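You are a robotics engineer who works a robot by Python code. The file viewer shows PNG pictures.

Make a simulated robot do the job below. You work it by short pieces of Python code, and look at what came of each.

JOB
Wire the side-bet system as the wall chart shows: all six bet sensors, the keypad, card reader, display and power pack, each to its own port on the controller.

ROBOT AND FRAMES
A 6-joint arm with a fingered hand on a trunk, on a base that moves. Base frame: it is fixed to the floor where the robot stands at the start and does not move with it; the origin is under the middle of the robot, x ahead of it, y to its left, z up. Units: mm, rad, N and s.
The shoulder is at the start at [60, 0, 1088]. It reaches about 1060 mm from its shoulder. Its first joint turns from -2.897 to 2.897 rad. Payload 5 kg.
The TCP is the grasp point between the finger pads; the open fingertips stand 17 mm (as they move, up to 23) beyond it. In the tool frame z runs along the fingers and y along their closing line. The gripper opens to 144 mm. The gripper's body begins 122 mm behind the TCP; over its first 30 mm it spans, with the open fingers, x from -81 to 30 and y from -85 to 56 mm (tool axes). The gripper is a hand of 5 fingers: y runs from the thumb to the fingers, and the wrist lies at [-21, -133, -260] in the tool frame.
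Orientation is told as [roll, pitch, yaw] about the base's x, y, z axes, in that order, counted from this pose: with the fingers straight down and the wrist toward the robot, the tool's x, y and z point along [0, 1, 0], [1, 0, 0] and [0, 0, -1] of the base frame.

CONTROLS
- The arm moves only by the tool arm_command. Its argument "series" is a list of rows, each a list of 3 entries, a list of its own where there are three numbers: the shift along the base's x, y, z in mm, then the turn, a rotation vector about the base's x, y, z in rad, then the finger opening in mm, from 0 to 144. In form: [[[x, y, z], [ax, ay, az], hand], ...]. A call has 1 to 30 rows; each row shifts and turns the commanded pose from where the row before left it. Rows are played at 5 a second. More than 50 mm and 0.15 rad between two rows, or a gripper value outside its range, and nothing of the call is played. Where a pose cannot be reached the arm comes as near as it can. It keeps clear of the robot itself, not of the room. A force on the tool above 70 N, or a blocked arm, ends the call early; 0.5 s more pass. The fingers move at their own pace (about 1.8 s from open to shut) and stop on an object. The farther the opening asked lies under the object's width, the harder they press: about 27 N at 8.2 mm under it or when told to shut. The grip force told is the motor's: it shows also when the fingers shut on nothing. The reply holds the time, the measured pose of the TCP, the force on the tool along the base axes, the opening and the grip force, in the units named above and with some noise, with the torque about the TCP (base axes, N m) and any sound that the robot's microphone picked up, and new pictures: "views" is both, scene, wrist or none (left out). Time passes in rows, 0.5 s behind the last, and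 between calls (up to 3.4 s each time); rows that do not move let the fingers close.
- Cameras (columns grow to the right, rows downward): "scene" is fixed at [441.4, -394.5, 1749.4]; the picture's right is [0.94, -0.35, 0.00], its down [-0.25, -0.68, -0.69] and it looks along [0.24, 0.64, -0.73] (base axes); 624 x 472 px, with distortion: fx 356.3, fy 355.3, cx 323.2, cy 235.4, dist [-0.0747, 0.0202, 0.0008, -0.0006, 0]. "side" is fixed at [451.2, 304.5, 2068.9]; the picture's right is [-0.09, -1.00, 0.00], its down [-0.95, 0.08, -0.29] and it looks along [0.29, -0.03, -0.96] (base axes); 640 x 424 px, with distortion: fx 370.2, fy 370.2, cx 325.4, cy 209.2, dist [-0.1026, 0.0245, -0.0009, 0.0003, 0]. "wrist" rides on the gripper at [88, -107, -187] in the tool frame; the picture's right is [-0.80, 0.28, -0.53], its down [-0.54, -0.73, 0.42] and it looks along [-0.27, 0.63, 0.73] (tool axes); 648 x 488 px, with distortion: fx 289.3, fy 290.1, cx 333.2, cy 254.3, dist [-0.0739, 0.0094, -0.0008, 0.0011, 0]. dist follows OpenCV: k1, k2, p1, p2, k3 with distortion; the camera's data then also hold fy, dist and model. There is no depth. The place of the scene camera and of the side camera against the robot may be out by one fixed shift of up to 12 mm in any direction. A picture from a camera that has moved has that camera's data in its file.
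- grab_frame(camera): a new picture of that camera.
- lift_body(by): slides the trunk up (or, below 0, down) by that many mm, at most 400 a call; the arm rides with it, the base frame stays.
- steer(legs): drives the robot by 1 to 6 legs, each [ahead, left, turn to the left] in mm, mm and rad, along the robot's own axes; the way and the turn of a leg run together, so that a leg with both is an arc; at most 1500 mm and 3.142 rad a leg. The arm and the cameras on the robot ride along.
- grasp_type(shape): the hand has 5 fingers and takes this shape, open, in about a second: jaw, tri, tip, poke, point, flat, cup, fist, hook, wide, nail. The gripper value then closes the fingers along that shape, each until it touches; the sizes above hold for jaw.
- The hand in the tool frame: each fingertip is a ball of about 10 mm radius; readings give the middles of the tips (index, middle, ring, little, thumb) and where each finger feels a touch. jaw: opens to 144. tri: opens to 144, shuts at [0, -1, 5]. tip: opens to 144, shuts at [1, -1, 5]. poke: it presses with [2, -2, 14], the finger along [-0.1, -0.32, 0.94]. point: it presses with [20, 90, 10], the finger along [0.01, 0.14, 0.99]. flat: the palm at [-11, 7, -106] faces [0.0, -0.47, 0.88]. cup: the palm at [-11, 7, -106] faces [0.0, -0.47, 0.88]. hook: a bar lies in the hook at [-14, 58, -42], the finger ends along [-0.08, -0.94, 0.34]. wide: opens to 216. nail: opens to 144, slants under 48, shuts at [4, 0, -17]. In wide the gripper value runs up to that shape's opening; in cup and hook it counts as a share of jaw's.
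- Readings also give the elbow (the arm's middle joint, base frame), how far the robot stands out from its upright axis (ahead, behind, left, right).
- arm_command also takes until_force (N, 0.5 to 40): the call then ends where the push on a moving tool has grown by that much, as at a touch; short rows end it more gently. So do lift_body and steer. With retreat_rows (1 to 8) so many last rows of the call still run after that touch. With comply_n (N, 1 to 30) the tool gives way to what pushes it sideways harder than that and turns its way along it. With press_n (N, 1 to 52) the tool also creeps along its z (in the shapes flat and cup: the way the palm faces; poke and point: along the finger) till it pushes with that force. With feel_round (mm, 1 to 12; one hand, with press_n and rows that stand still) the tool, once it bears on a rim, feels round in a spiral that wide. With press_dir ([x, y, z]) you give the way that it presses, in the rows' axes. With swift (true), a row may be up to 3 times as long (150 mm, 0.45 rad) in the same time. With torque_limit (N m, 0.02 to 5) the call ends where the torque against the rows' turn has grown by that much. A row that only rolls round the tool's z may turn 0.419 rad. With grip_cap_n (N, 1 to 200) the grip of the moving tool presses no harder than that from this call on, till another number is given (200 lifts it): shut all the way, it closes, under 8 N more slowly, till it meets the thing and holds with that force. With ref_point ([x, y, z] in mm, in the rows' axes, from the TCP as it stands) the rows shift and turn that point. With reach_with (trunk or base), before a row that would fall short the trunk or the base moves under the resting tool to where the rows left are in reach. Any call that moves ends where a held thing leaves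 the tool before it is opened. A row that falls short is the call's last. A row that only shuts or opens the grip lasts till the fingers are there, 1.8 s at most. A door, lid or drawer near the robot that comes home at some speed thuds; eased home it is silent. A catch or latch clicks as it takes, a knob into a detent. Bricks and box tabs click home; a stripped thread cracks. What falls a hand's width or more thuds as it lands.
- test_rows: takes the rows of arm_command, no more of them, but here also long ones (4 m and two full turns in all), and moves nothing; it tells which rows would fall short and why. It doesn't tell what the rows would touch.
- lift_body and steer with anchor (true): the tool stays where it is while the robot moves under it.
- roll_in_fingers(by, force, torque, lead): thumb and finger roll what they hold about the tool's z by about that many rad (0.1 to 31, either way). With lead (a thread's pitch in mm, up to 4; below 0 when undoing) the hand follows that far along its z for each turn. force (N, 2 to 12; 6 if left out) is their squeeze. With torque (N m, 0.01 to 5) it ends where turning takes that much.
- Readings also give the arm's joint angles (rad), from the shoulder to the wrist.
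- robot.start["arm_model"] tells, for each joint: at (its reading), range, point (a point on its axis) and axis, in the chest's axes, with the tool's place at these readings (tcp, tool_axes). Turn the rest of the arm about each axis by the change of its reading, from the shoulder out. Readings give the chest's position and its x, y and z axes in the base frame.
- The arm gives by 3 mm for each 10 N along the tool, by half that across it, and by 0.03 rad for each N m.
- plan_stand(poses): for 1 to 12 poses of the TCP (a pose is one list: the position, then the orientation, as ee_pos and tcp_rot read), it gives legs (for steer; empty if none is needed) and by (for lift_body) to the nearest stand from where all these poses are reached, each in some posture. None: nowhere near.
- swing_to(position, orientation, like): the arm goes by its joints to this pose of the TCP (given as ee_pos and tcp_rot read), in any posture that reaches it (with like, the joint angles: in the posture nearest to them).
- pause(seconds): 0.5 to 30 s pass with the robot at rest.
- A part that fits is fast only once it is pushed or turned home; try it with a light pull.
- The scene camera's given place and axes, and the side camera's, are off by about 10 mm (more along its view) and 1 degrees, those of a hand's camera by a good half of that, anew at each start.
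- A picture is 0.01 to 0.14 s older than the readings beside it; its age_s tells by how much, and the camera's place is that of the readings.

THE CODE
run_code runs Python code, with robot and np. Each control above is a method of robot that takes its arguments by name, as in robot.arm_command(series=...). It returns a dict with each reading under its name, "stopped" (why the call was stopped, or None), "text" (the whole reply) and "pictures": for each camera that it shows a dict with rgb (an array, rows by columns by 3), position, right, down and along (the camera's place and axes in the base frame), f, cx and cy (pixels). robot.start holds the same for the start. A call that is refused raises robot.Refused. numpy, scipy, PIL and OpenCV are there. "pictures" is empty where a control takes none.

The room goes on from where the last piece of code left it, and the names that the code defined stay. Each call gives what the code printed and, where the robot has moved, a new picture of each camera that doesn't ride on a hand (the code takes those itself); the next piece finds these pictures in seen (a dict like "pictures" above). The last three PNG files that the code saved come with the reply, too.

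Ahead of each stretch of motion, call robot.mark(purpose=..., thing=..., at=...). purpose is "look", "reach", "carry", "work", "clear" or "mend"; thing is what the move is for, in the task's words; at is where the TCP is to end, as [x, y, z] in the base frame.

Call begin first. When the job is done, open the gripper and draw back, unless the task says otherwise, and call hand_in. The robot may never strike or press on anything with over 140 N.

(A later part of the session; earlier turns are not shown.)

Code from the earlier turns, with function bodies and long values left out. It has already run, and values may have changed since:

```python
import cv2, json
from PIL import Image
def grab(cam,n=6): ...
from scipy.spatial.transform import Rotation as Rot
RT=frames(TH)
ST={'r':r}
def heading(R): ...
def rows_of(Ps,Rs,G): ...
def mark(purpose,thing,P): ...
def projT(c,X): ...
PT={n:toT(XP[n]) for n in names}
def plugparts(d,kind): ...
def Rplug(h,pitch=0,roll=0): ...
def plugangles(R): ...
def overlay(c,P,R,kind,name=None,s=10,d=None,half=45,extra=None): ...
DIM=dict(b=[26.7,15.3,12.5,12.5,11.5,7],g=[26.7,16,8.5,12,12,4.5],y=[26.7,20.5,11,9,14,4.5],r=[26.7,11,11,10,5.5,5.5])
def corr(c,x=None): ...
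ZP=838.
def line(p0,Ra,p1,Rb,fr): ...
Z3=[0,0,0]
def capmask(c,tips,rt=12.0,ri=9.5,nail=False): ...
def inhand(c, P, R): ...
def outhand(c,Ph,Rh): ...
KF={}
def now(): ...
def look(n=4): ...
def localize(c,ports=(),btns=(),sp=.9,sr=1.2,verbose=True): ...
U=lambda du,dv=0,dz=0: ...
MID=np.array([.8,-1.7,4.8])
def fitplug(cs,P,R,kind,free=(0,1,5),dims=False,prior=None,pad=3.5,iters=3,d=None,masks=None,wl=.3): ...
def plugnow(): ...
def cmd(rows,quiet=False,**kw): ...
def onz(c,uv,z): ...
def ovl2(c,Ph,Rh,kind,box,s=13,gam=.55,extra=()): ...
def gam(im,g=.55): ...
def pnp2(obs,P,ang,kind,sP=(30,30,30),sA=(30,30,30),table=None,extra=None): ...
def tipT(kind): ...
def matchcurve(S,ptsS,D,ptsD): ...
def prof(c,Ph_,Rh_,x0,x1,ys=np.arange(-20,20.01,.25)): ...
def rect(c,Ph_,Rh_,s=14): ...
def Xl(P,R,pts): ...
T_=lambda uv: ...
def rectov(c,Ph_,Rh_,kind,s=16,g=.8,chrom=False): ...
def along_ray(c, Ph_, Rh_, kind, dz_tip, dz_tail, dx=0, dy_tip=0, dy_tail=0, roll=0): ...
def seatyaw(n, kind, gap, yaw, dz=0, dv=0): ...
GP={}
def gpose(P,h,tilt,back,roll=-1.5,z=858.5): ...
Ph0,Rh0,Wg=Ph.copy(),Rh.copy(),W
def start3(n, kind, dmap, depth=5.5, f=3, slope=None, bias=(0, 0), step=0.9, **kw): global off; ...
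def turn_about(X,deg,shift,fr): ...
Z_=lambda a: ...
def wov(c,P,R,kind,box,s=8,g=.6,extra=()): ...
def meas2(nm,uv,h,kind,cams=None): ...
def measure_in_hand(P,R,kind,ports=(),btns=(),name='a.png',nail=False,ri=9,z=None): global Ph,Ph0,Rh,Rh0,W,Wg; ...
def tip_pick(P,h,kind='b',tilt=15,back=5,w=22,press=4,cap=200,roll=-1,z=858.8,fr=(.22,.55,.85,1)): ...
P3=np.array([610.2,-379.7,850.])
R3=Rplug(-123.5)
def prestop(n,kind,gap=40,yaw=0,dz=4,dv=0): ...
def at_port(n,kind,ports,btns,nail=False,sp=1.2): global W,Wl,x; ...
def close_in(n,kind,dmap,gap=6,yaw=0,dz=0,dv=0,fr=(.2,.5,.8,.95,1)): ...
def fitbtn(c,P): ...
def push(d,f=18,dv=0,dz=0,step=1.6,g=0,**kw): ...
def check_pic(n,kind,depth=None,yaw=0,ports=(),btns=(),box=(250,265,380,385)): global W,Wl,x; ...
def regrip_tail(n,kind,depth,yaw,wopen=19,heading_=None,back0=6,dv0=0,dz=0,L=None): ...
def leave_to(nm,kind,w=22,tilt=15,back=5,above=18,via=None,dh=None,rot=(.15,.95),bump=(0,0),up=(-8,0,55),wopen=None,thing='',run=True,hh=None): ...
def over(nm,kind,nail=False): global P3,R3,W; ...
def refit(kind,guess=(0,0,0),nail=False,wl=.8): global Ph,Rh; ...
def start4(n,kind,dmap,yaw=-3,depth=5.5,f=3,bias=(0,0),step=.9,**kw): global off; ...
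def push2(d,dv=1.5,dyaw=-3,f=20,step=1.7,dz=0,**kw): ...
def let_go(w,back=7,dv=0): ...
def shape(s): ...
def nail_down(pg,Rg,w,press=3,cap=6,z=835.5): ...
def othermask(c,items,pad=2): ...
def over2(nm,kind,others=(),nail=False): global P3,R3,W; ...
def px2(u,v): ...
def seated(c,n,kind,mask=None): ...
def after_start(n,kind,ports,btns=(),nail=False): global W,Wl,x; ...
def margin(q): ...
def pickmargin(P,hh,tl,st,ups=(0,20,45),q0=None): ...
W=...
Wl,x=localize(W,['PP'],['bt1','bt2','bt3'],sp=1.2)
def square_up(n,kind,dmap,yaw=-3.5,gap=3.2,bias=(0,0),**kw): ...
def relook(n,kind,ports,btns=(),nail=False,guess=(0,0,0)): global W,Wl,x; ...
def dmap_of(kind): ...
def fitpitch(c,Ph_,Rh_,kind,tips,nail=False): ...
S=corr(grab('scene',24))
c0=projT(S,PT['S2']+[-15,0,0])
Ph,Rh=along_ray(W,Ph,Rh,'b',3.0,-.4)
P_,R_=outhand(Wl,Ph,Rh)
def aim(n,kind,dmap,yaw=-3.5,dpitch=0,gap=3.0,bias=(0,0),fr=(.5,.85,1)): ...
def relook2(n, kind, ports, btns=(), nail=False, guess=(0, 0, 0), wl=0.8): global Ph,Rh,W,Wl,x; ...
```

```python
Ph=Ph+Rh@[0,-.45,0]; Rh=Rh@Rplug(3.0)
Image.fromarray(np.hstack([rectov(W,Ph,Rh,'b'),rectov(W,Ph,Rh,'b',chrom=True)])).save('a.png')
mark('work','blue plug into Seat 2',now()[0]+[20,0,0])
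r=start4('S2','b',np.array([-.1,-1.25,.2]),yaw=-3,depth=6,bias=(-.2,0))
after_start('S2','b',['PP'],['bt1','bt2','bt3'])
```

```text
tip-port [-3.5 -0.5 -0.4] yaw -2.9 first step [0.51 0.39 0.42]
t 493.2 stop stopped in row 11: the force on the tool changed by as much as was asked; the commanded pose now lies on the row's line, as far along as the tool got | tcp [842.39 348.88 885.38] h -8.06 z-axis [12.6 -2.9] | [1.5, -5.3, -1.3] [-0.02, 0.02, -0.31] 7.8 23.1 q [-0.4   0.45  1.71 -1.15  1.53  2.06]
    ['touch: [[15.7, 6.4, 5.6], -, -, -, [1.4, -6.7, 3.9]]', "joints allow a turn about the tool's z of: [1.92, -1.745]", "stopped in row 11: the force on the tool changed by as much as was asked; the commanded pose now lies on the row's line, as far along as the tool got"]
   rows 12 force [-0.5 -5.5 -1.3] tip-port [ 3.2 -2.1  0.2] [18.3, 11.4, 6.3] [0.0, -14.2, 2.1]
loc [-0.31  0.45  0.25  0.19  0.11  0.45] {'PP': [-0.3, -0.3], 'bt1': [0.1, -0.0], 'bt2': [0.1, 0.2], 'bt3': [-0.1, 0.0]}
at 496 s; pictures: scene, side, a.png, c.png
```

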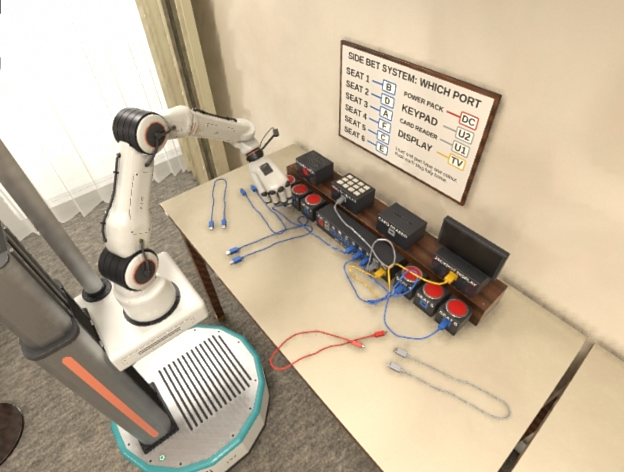

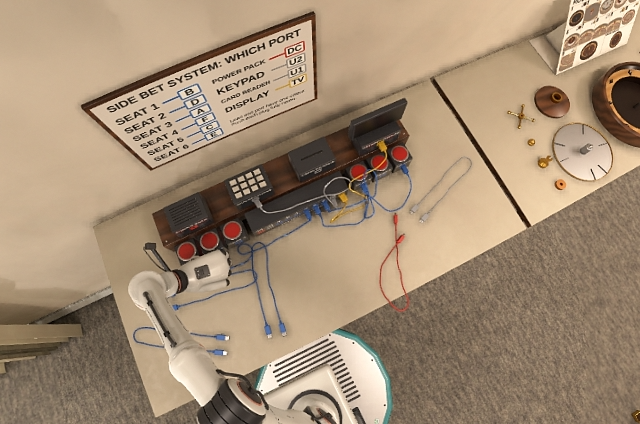

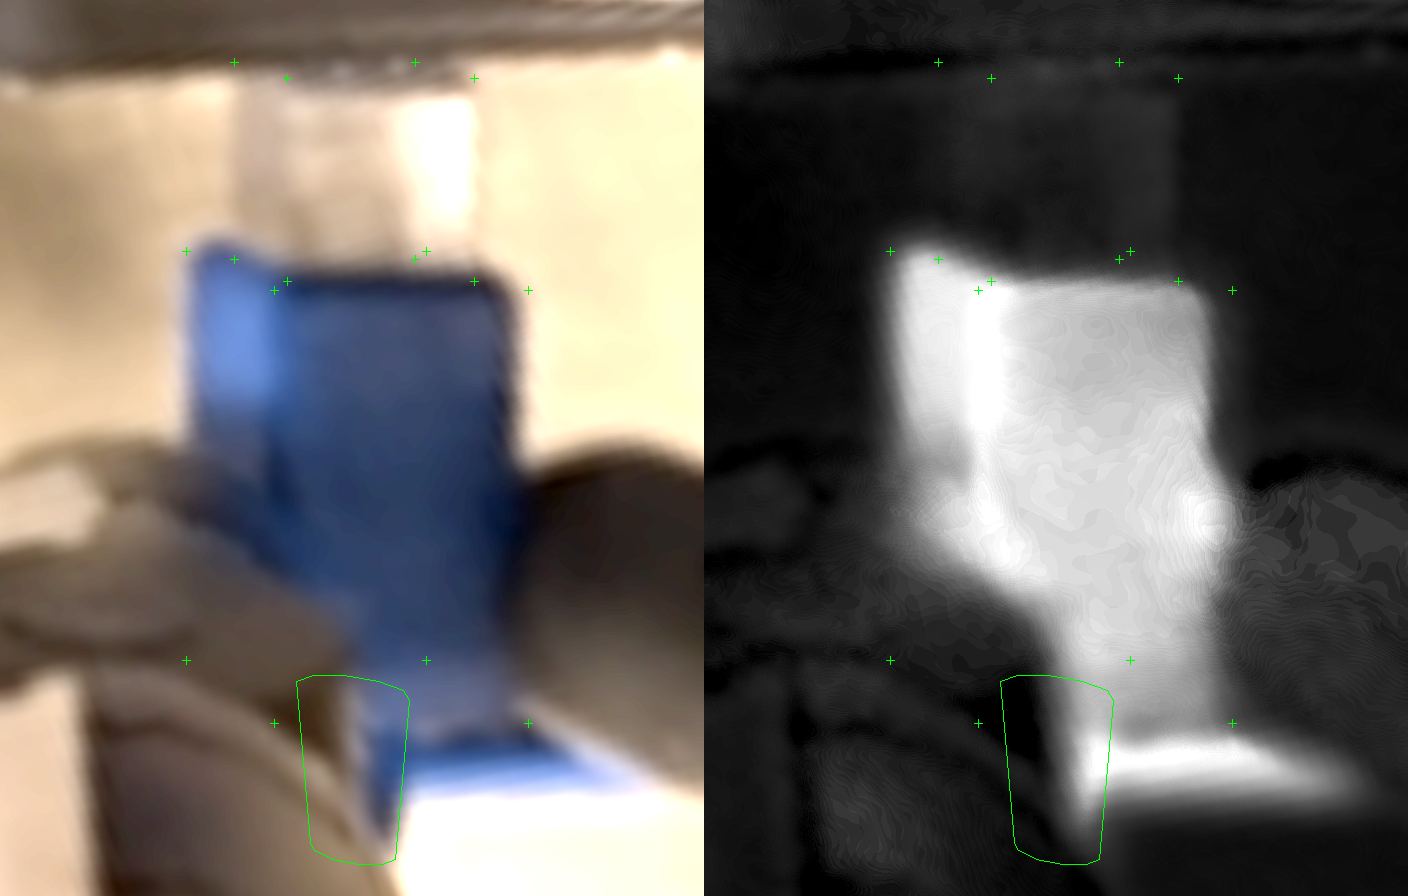

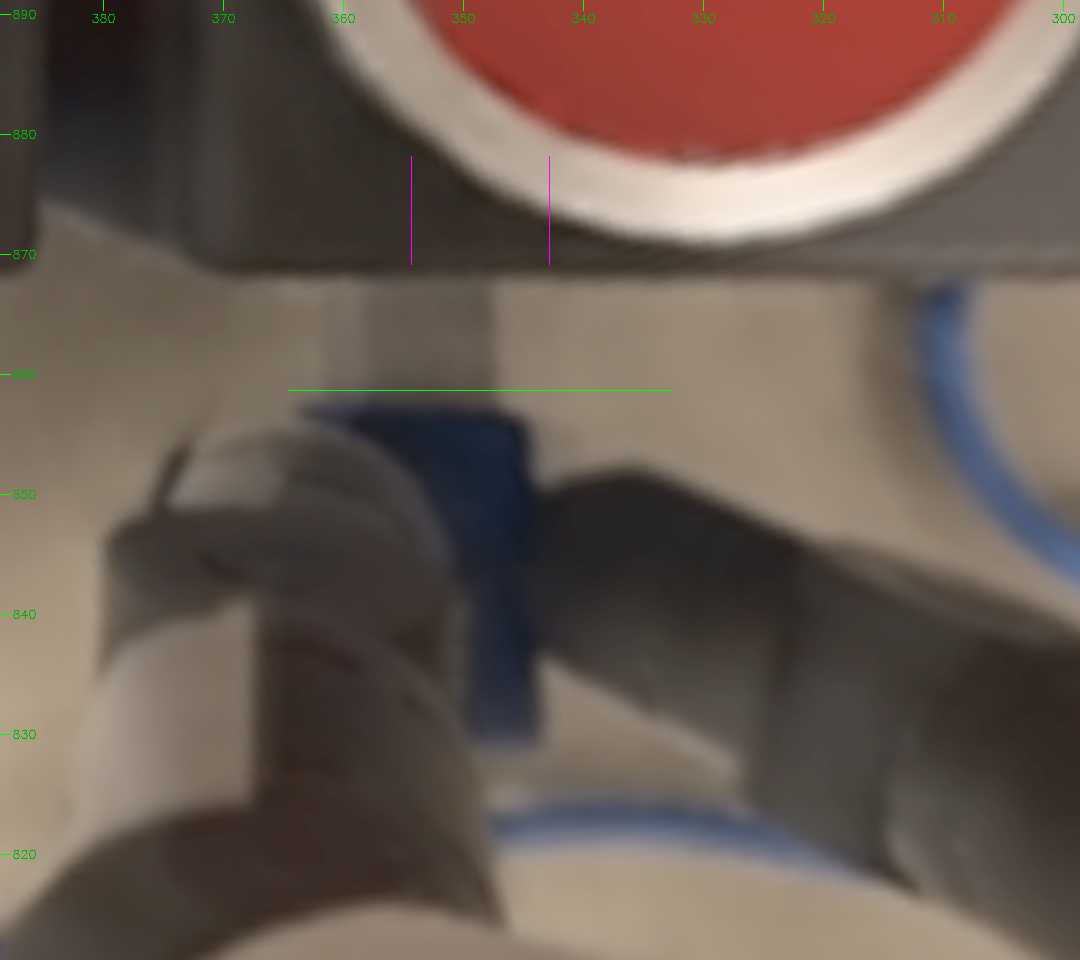

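```python
g=robot.grab_frame(camera='wrist'); print({k:v for k,v in g.items() if k!='pictures'})
Image.fromarray(cv2.resize(gam(W['rgb'],.6)[240:400,240:440],None,fx=5.5,fy=5.5,interpolation=cv2.INTER_CUBIC)).save('c.png')
Image.fromarray(np.hstack([rectov(W,Ph,Rh,'b'),rectov(W,Ph,Rh,'b',chrom=True)])).save('a.png')
S=corr(grab('scene',16)); Image.fromarray(overlay(S,*outhand(Wl,Ph,Rh),'b',s=16,half=28)).save('b.png')
```

```text
{'stopped': None, 'text': 'taken', 'taken': ''}
at 496 s; pictures: c.png, a.png, b.png
```

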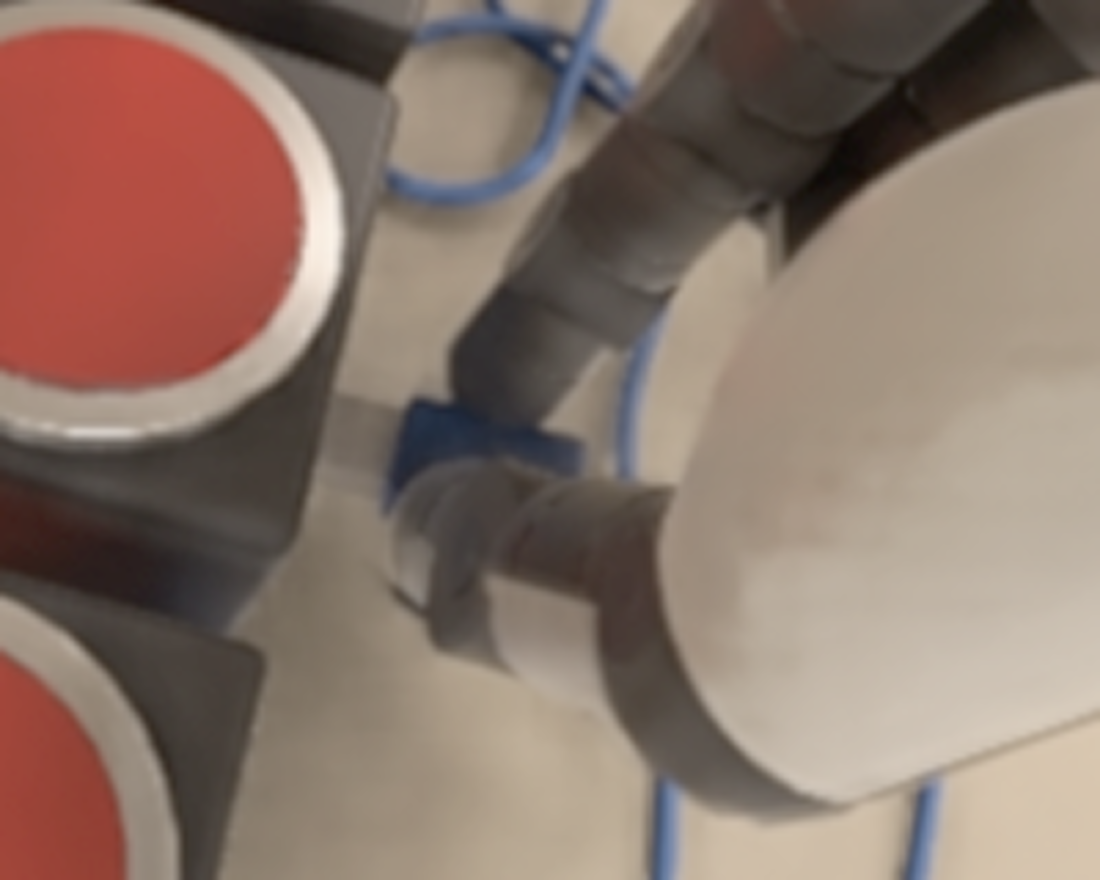

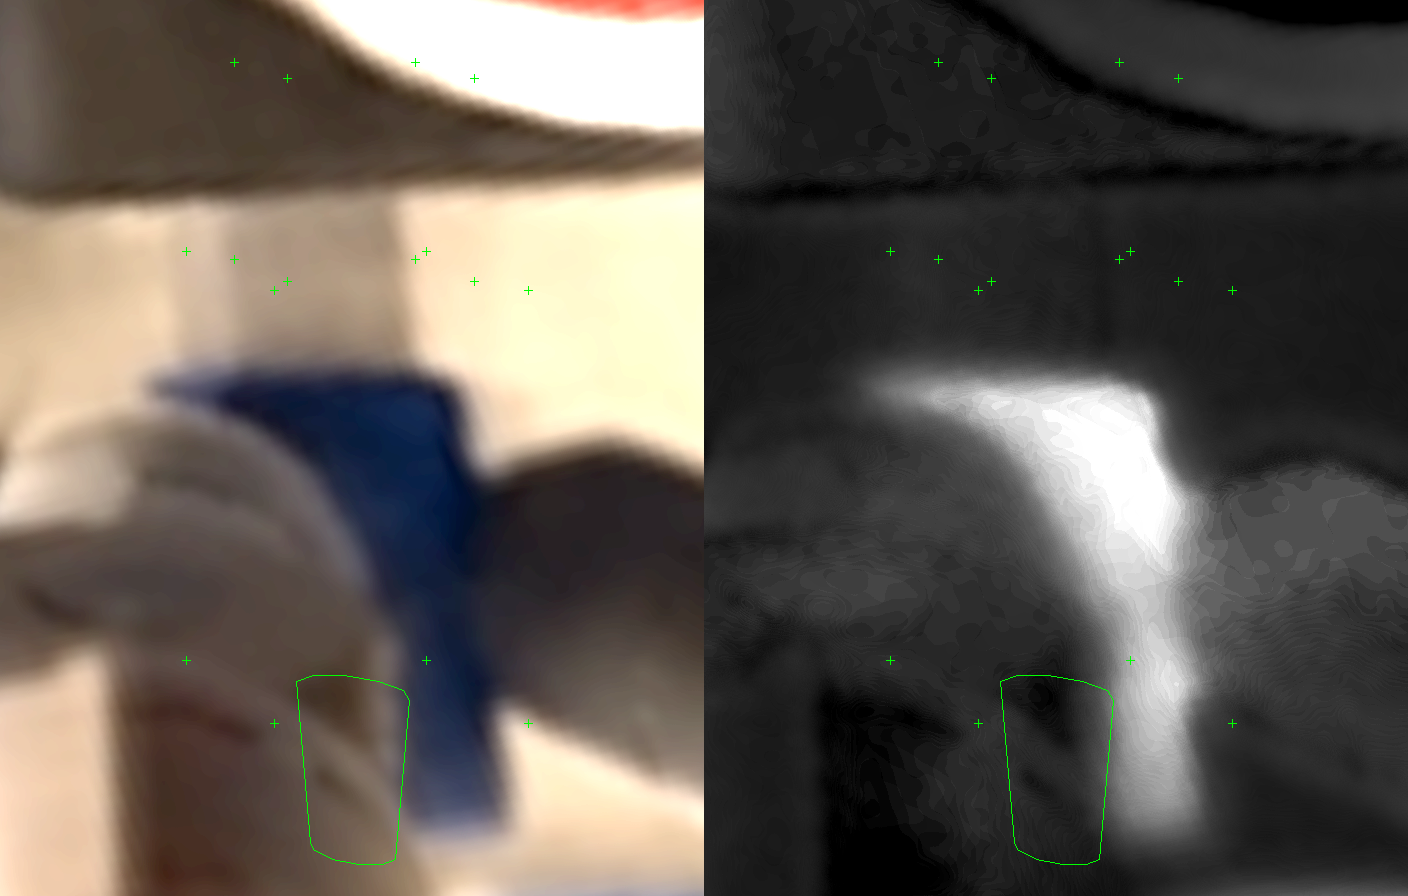

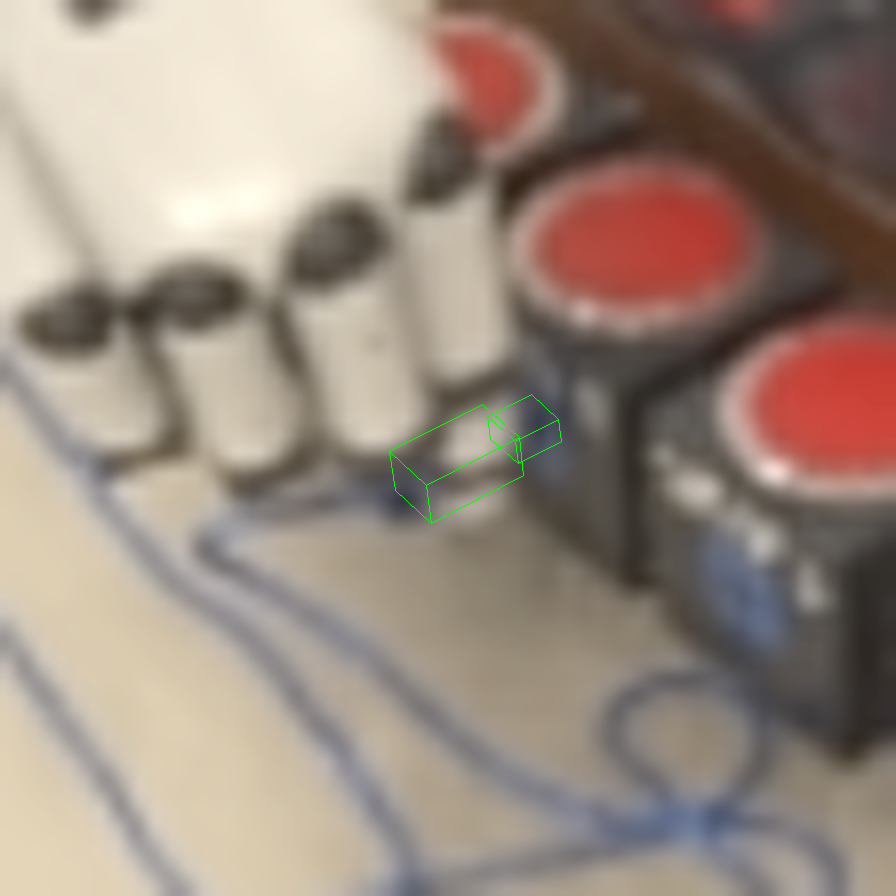

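```python
p,Rn=now(); Rg=gpose(np.zeros(3),-4,15,5,-1,858.8)[1]; tg=np.array([828,349,864.5])
mark('mend','blue plug for Seat 2',tg)
Ps,Rs,_=line(p,Rn,tg,Rg,[.15,.4,.7,.9,1]); Ps[1:,0]=p[0]+(tg[0]-p[0])*np.array([.45,.8,1,1,1])
r=cmd(rows_of(Ps,Rs,[0]*6),grip_cap_n=12); print(r['fingertips'])
W=look(10); Image.fromarray(cv2.resize(gam(W['rgb'],.6)[220:420,220:460],None,fx=4.5,fy=4.5,interpolation=cv2.INTER_CUBIC)).save('c.png')
```

```text
t 497.2 stop None | tcp [828.43 349.36 864.29] h -3.95 z-axis [14.71 -2.02] | [0.4, -0.7, -0.6] [0.04, -0.02, 0.03] 6.8 5.8 q [-0.42  0.4   1.85 -1.16  1.38  2.17]
    ['touch: [[0.1, 5.7, 5.4], -, -, -, [0.5, -11.1, 5.6]]', "joints allow a turn about the tool's z of: [1.92, -1.571]"]
[[0.8, 11.3, 6.5], [-11.8, -3.4, -83.0], [-36.1, -5.8, -92.7], [-53.1, -8.5, -99.9], [-1.7, -17.0, 4.2]]
at 497 s; pictures: scene, side, c.png
```

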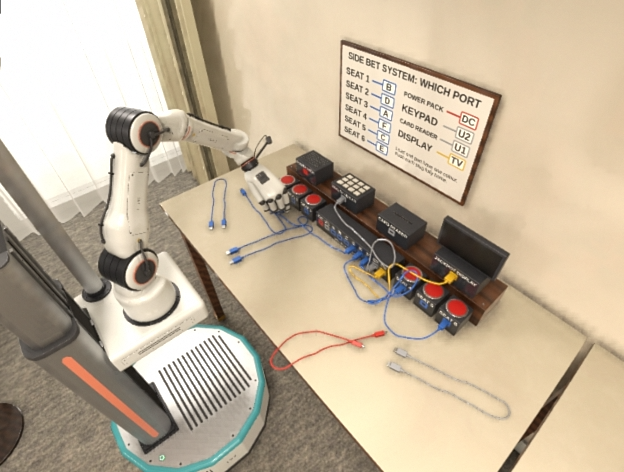

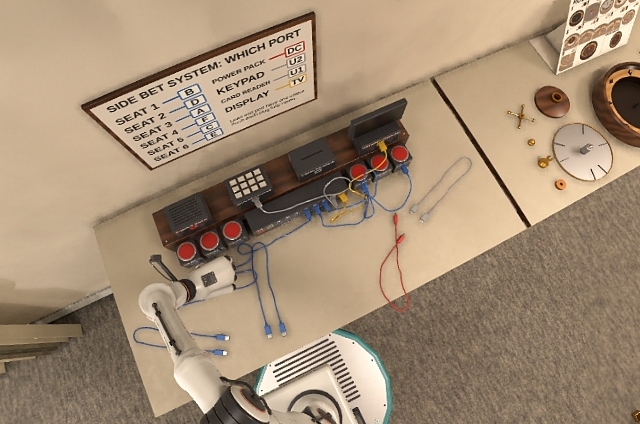

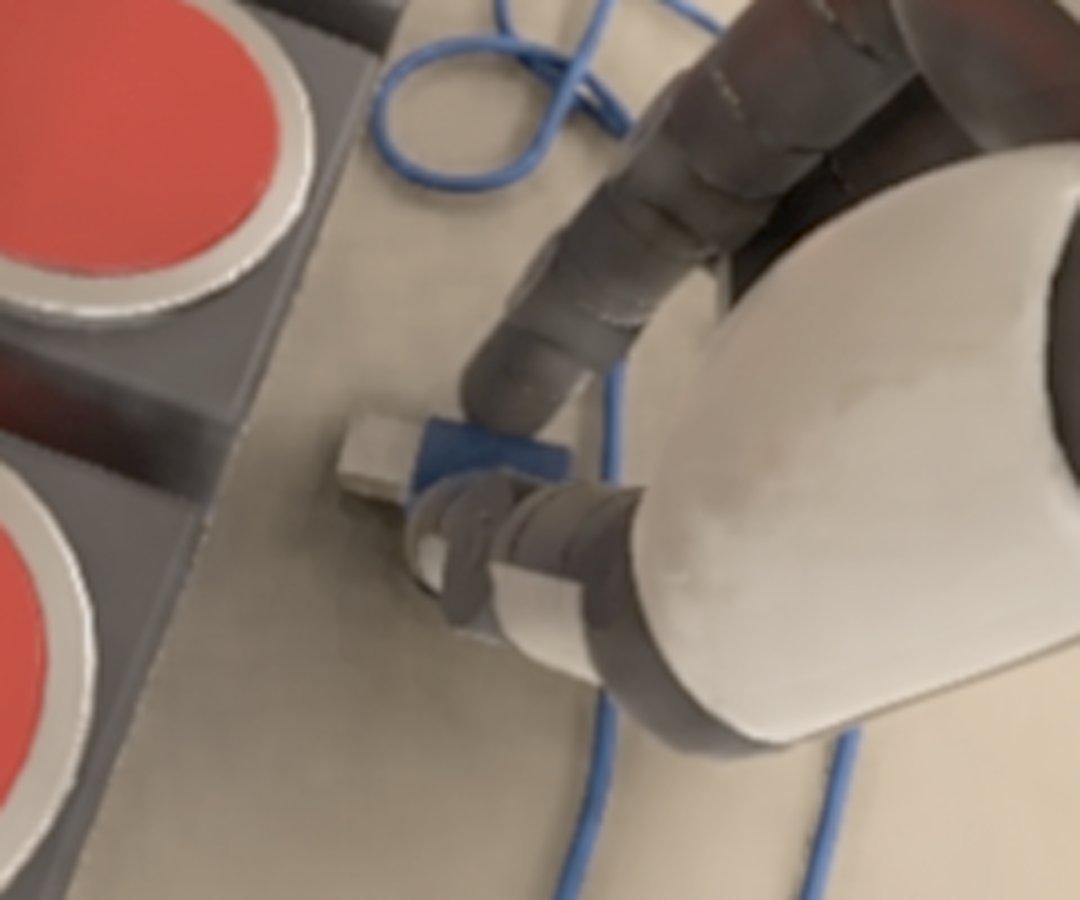

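```python
r=cmd([[U(0,0,-1.5),Z3,0],[Z3,Z3,22.5],[U(-3.5,0,1),Z3,22.5],[U(-3.5,0,1),Z3,22.5]],grip_cap_n=200)
GP['b3a']=(np.array([830,350,850.]),Rplug(4)); over2('b3a','b'); print(ST['r']['fingertips'])
Pq,Rq=inhand(W,P3,R3); Image.fromarray(np.hstack([rectov(W,Pq,Rq,'b'),rectov(W,Pq,Rq,'b',chrom=True)])).save('b.png')
```

```text
t 499.2 stop None | tcp [820.97 349.34 865.  ] h -3.90 z-axis [14.71 -2.01] | [0.2, -0.4, -0.5] [0.02, -0.02, -0.02] 23.1 0.1 q [-0.42  0.38  1.87 -1.16  1.37  2.18]
    ["joints allow a turn about the tool's z of: [1.92, -1.571]"]
over [818.91 343.96 849.96] [-8.76 -0.    0.  ] 1.93
[[0.5, 21.4, 6.2], [-12.8, -4.9, -68.5], [-34.8, -11.0, -80.0], [-51.5, -11.5, -88.5], [0.1, -22.9, 3.7]]
at 499 s; pictures: scene, side, c.png, a.png, b.png
```

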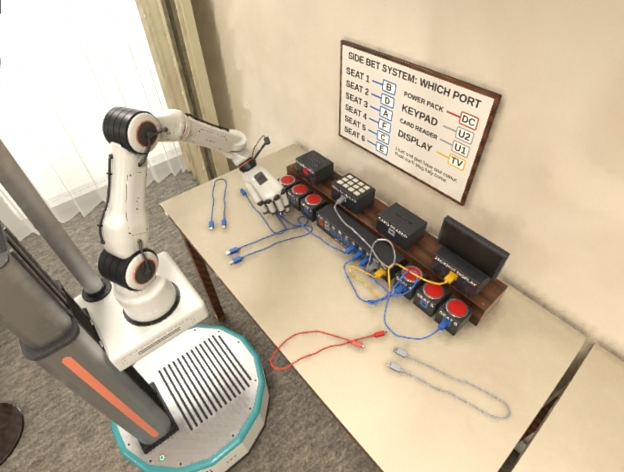

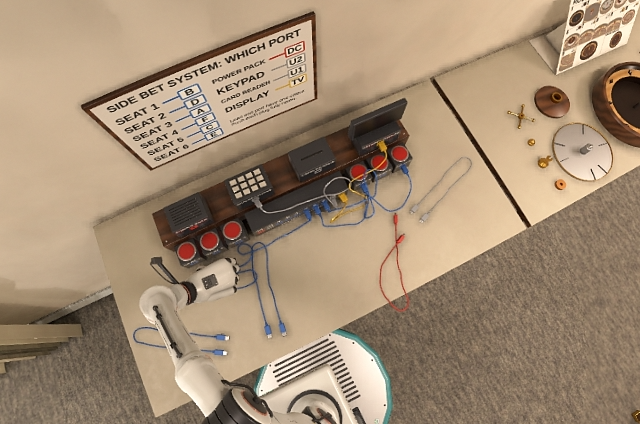

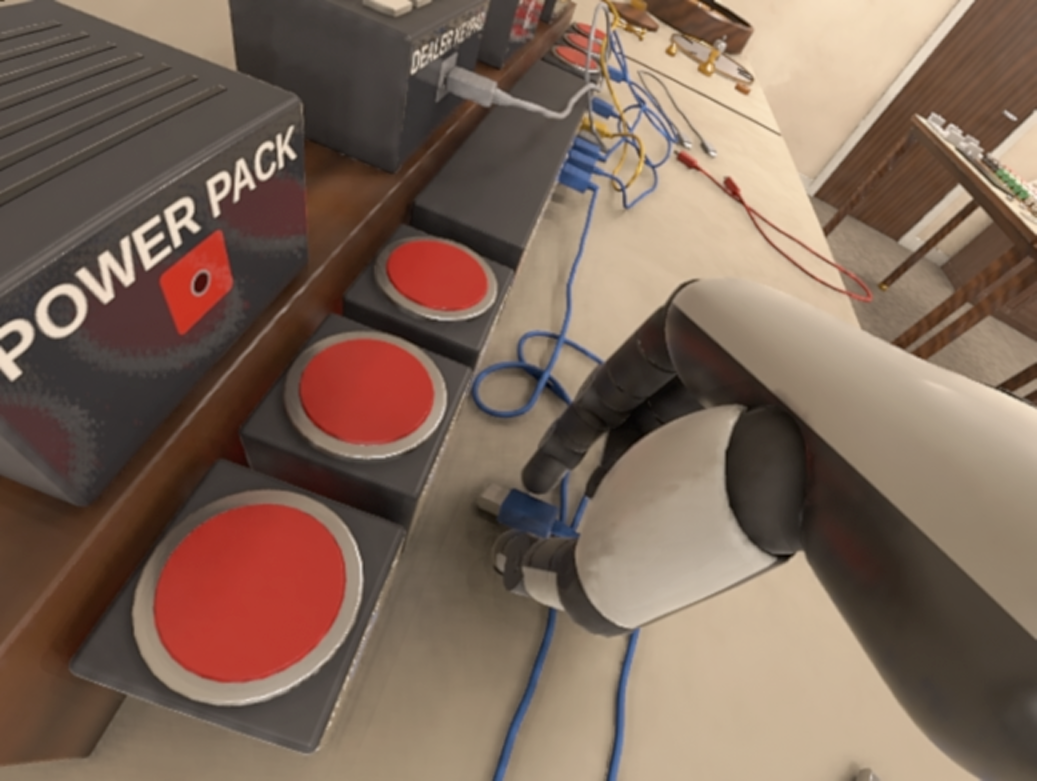

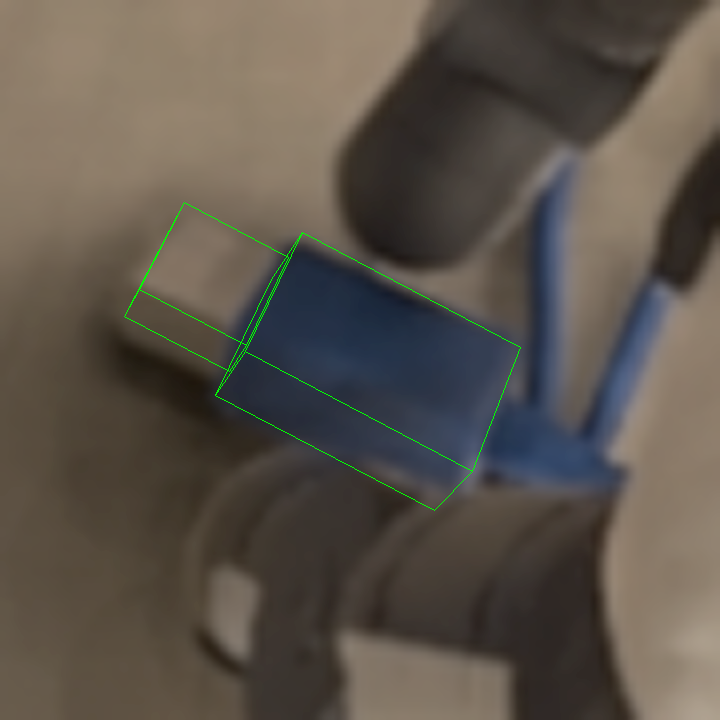

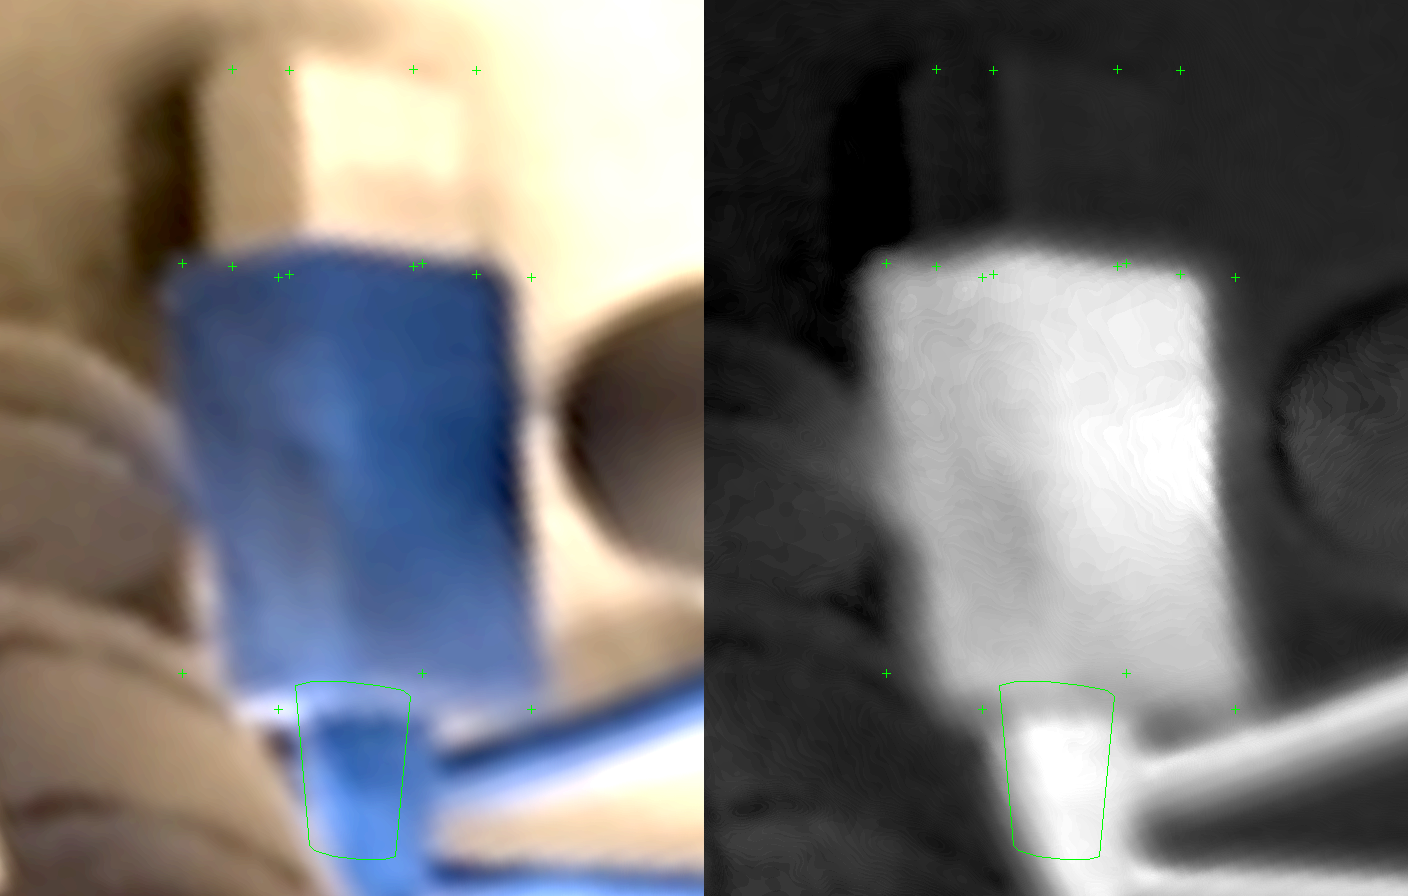

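```python
W=look(24); Wl,x=localize(W,['PP'],['bt1','bt2','bt3'],sp=1.2)
Image.fromarray(cv2.resize(gam(W['rgb'],.55)[280:365,285:385],None,fx=10,fy=10,interpolation=cv2.INTER_CUBIC)).save('c.png')
def lowest(P,R,kind): return (P+np.vstack(plugparts(np.array(DIM[kind]),kind)[:2])@R.T)[:,2].min()
m=capmask(W,ST['r']['fingertips'],11,9); res=[]
for g in ((0,-10,15),(0,-15,20),(-5,-8,10)):
    P_,R_=np.array([819,344,854.]),Rplug(*g)
    for k in range(2):
        P_,R_,d_,e_=fitplug(W,P_,R_,'b',free=(0,1,3,4,5),masks=[m],wl=.8,iters=2)
        cpos=RT@W['position']; P_=P_+(cpos-P_)*(ZP-lowest(P_,R_,'b'))/(cpos-P_)[2]
    print(P_.round(1),plugangles(R_).round(1),round(e_,2)); res.append((e_,P_,R_))
e_,P3,R3=min(res,key=lambda t:t[0]); overlay(W,P3,R3,'b','a.png',s=8)
```

```text
loc [ 0.31 -1.12  0.22  0.54 -0.09  0.07] {'PP': [-0.0, -0.5], 'bt1': [0.1, 0.0], 'bt2': [-0.0, -0.0], 'bt3': [-0.1, 0.2]}
[820.  349.  859.2] [-21.4 -26.4   8.6] 1.86
[820.  349.  859.3] [-21.4 -26.4   8.6] 1.86
[820.  349.  859.2] [-21.4 -26.4   8.6] 1.86
at 499 s; pictures: c.png, a.png
```

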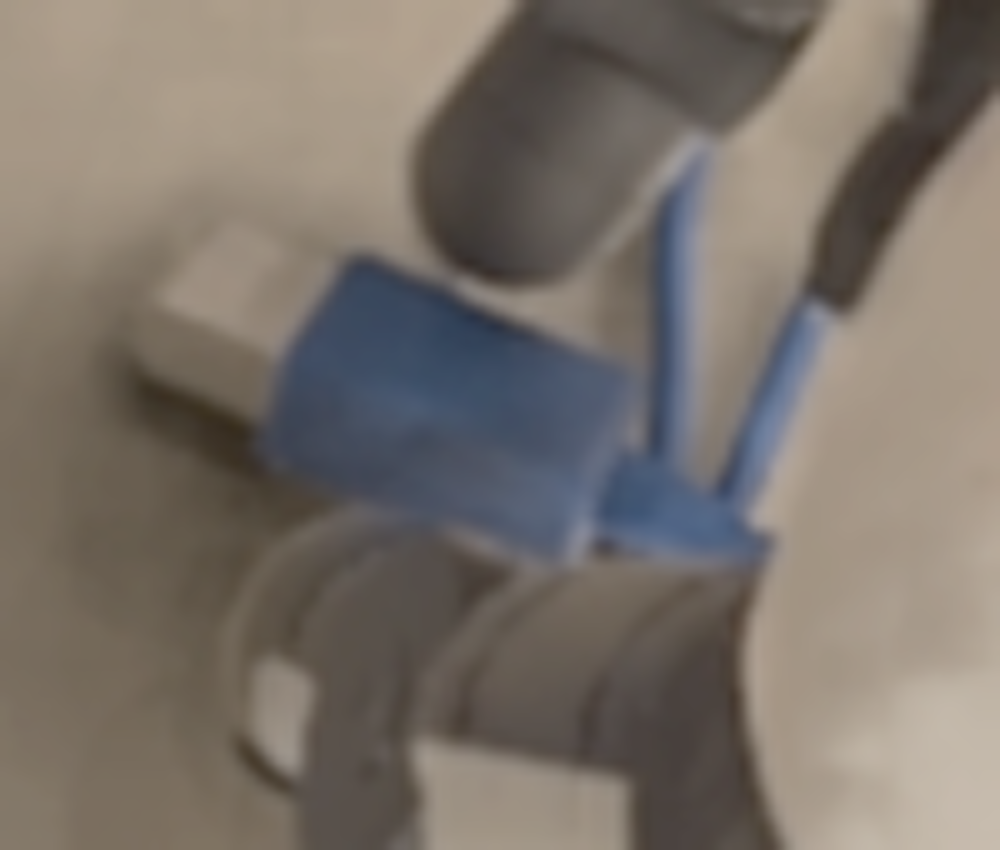

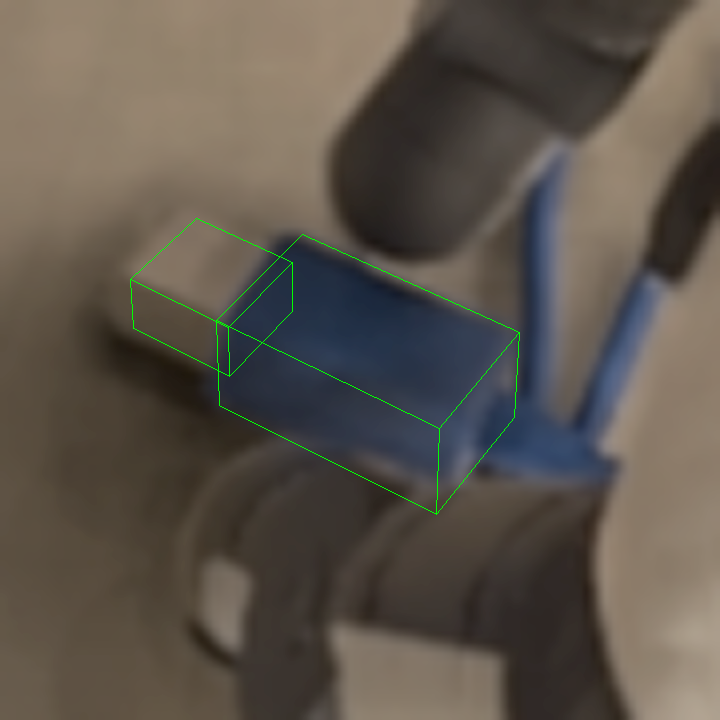

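```python
L,Wd,H,l,w_,h_=DIM['b']
pts=[(L/2,-Wd/2,H/2),(L/2,Wd/2,H/2),(L/2,Wd/2,-H/2),(-L/2,-Wd/2,H/2),(-L/2,Wd/2,H/2),(-L/2,Wd/2,-H/2),(L/2+l,-w_/2,h_/2),(L/2+l,w_/2,h_/2),(L/2+l,w_/2,-h_/2),(-L/2-10,0,0)]
uvz=[(357,248),(277,355),(250,452),(640,378),(595,485),(560,575),(235,218),(152,306),(128,370),(720,530)]
uv=[(285+(a+.5)/10-.5,280+(b+.5)/10-.5) for a,b in uvz]
P3,R3,f=pnp2([(W,pts,uv,.6)],[819,346,854],[-5,-10,15],'b',table=.3); print(P3.round(1),plugangles(R3).round(1),f[:20].round(1))
overlay(W,P3,R3,'b','a.png',s=8)
p,Rn=now(); print('tips',[(p+Rn@ST['r']['fingertips'][i]).round(1) for i in (0,4)])
print('corners z',(P3+np.array(pts)@R3.T).round(1))
S=corr(grab('scene',16)); Image.fromarray(overlay(S,P3,R3,'b',s=16,half=28)).save('b.png')
```

```text
[819.7 346.5 854.9] [-10.8 -12.9  19.2] [-0.1 -0.   1.8 -0.   1.6  1.4  0.6 -1.4 -0.9  0.1 -1.2  2.4 -4.3  1.3  0.2 -0.5  1.8 -0.9 -1.4 -0.6]
tips [array([821.5, 327.7, 859.5]), array([823.7, 372. , 861.1])]
corners z [[831.3 334.9 855.1]
 [835.1 349.  860. ]
 [833.3 353.3 848.9]
 [806.1 339.7 860.9]
 [809.9 353.8 865.9]
 [808.1 358.1 854.8]
 [843.3 335.3 850.6]
 [846.2 345.8 854.3]
 [845.2 348.4 847.8]
 [797.5 350.7 860.1]]
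at 499 s; pictures: a.png, b.png
```

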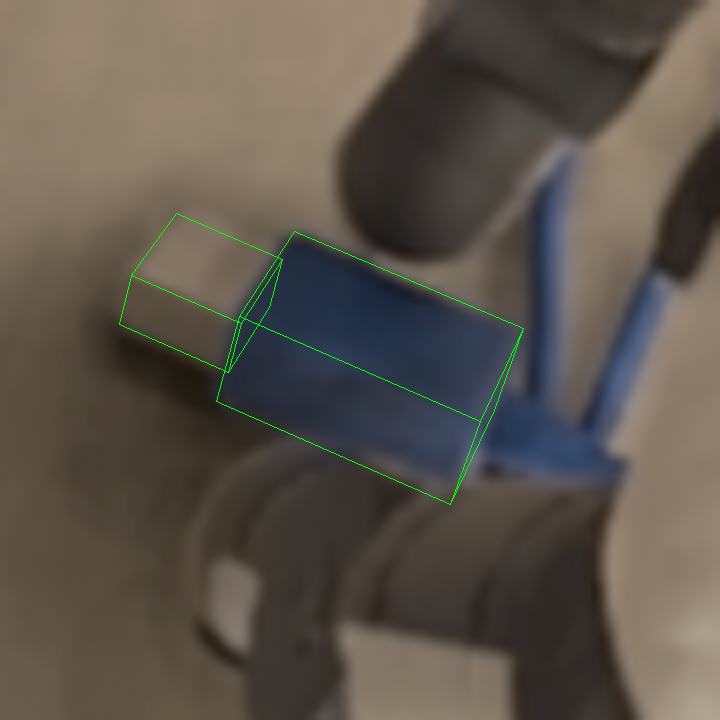

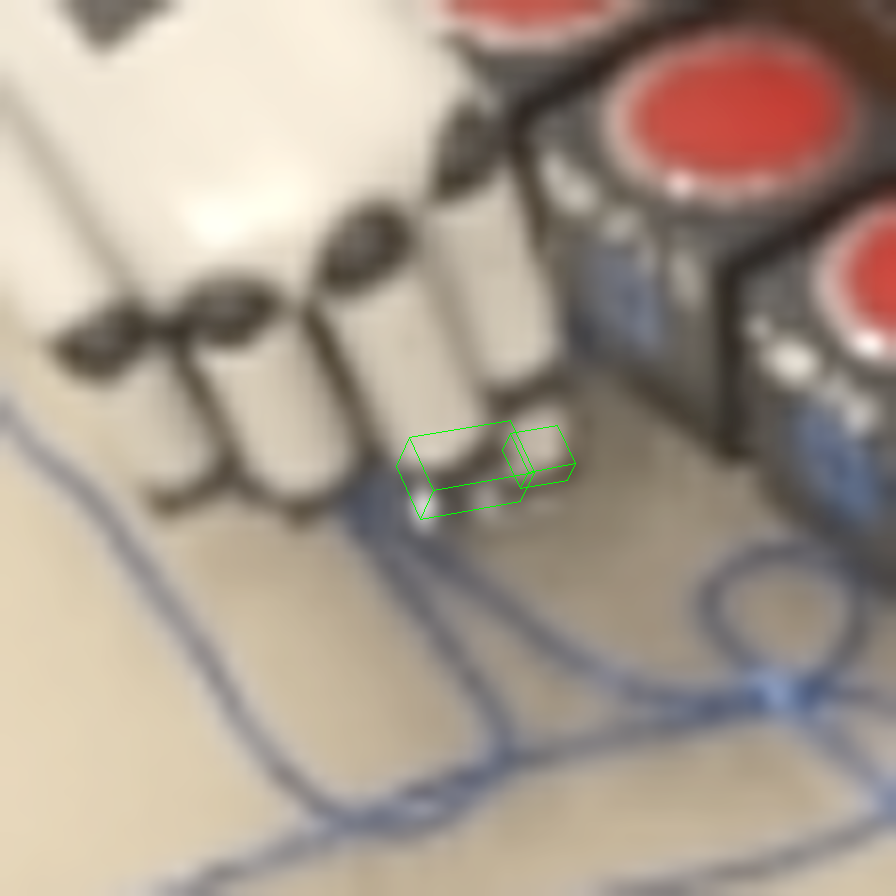

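```python
p,Rn=now(); Pg=P3+R3@[-5.3,0,0]; hh=-8
Ra_=gpose(P3,hh,15,0,6)[1]; pa=np.r_[Pg[:2],858.3]-Ra_@MID
pg,Rg=gpose(np.r_[P3[:2]+[0,.3],850],hh,15,5.3,-1,858.8); print(pa,pg)
mark('mend','blue plug for Seat 2',pg)
Ps,Rs,_=line(p,Rn,pa,Ra_,[.4,.8,1])
r=cmd(rows_of(Ps,Rs,[22.5]*4)+[[Z3,Z3,0]]*2,grip_cap_n=3.5)
W=look(8); im1=cv2.resize(gam(W['rgb'],.55)[280:365,285:385],None,fx=7,fy=7,interpolation=cv2.INTER_CUBIC); print(r['fingertips'][0],r['fingertips'][4])
Image.fromarray(im1).save('c.png')
```

```text
[812.37 345.58 862.53] [812.22 346.23 858.8 ]
t 501.6 stop None | tcp [812.42 345.6  862.64] h -7.96 z-axis [15.47  3.86] | [0.4, -0.7, 2.6] [-0.01, -0.01, -0.01] 6.9 3.5 q [-0.37  0.32  1.92 -1.04  1.27  2.19]
    ['mean force: [0.0, -0.63, 2.11]', 'touch: [[-0.3, 6.8, 12.5], -, -, -, [-2.0, -10.0, 11.4]]', "joints allow a turn about the tool's z of: [1.92, -1.396]"]
[0.4, 13.0, 5.7] [0.3, -16.6, 4.3]
at 502 s; pictures: scene, side, c.png
```

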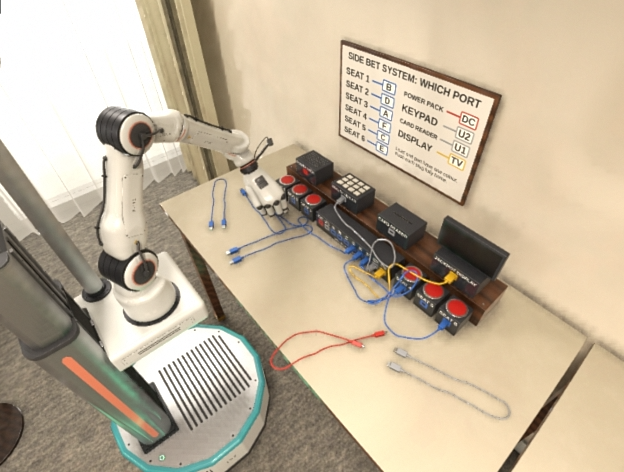

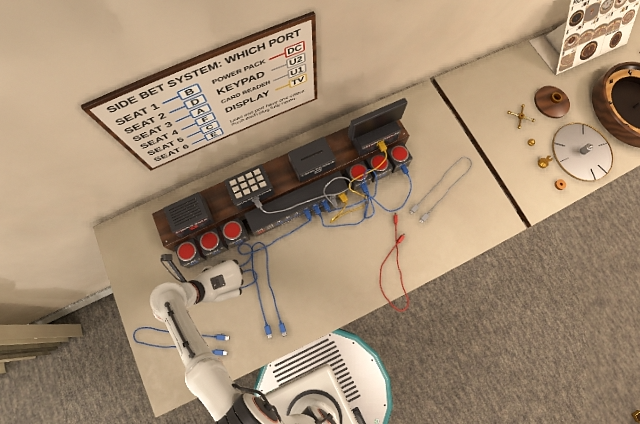

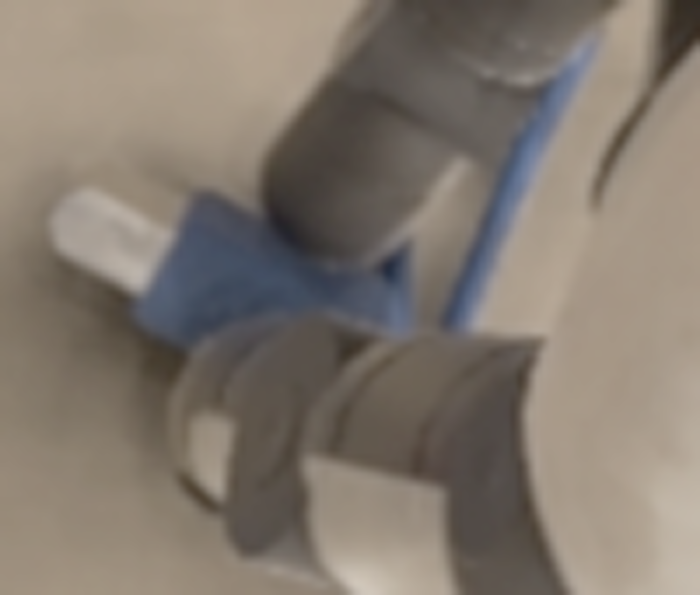

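```python
W=look(24)
Image.fromarray(cv2.resize(gam(W['rgb'],.5)[280:365,280:380],None,fx=10,fy=10,interpolation=cv2.INTER_CUBIC)).save('c.png')
ims=[]
for ro in (30,45,60,90):
    Rq=Rplug(-8,-3,ro); c0=np.array([820,346,850.]); zc=c0[2]+ZP-lowest(c0,Rq,'b')
    ft=onz(W,(285+160/7,280+262/7),zc); Pq=ft-Rq@[13.15,0,0]; print(ro,Pq.round(1))
    ims.append(wov(W,Pq,Rq,'b',(280,285,360,345),7))
Image.fromarray(np.vstack([np.hstack(ims[:2]),np.hstack(ims[2:])])).save('a.png')
```

```text
30 [817.2 348.8 854.4]
45 [817.3 349.  855. ]
60 [817.2 349.  855. ]
90 [817.  348.3 853. ]
at 502 s; pictures: c.png, a.png
```

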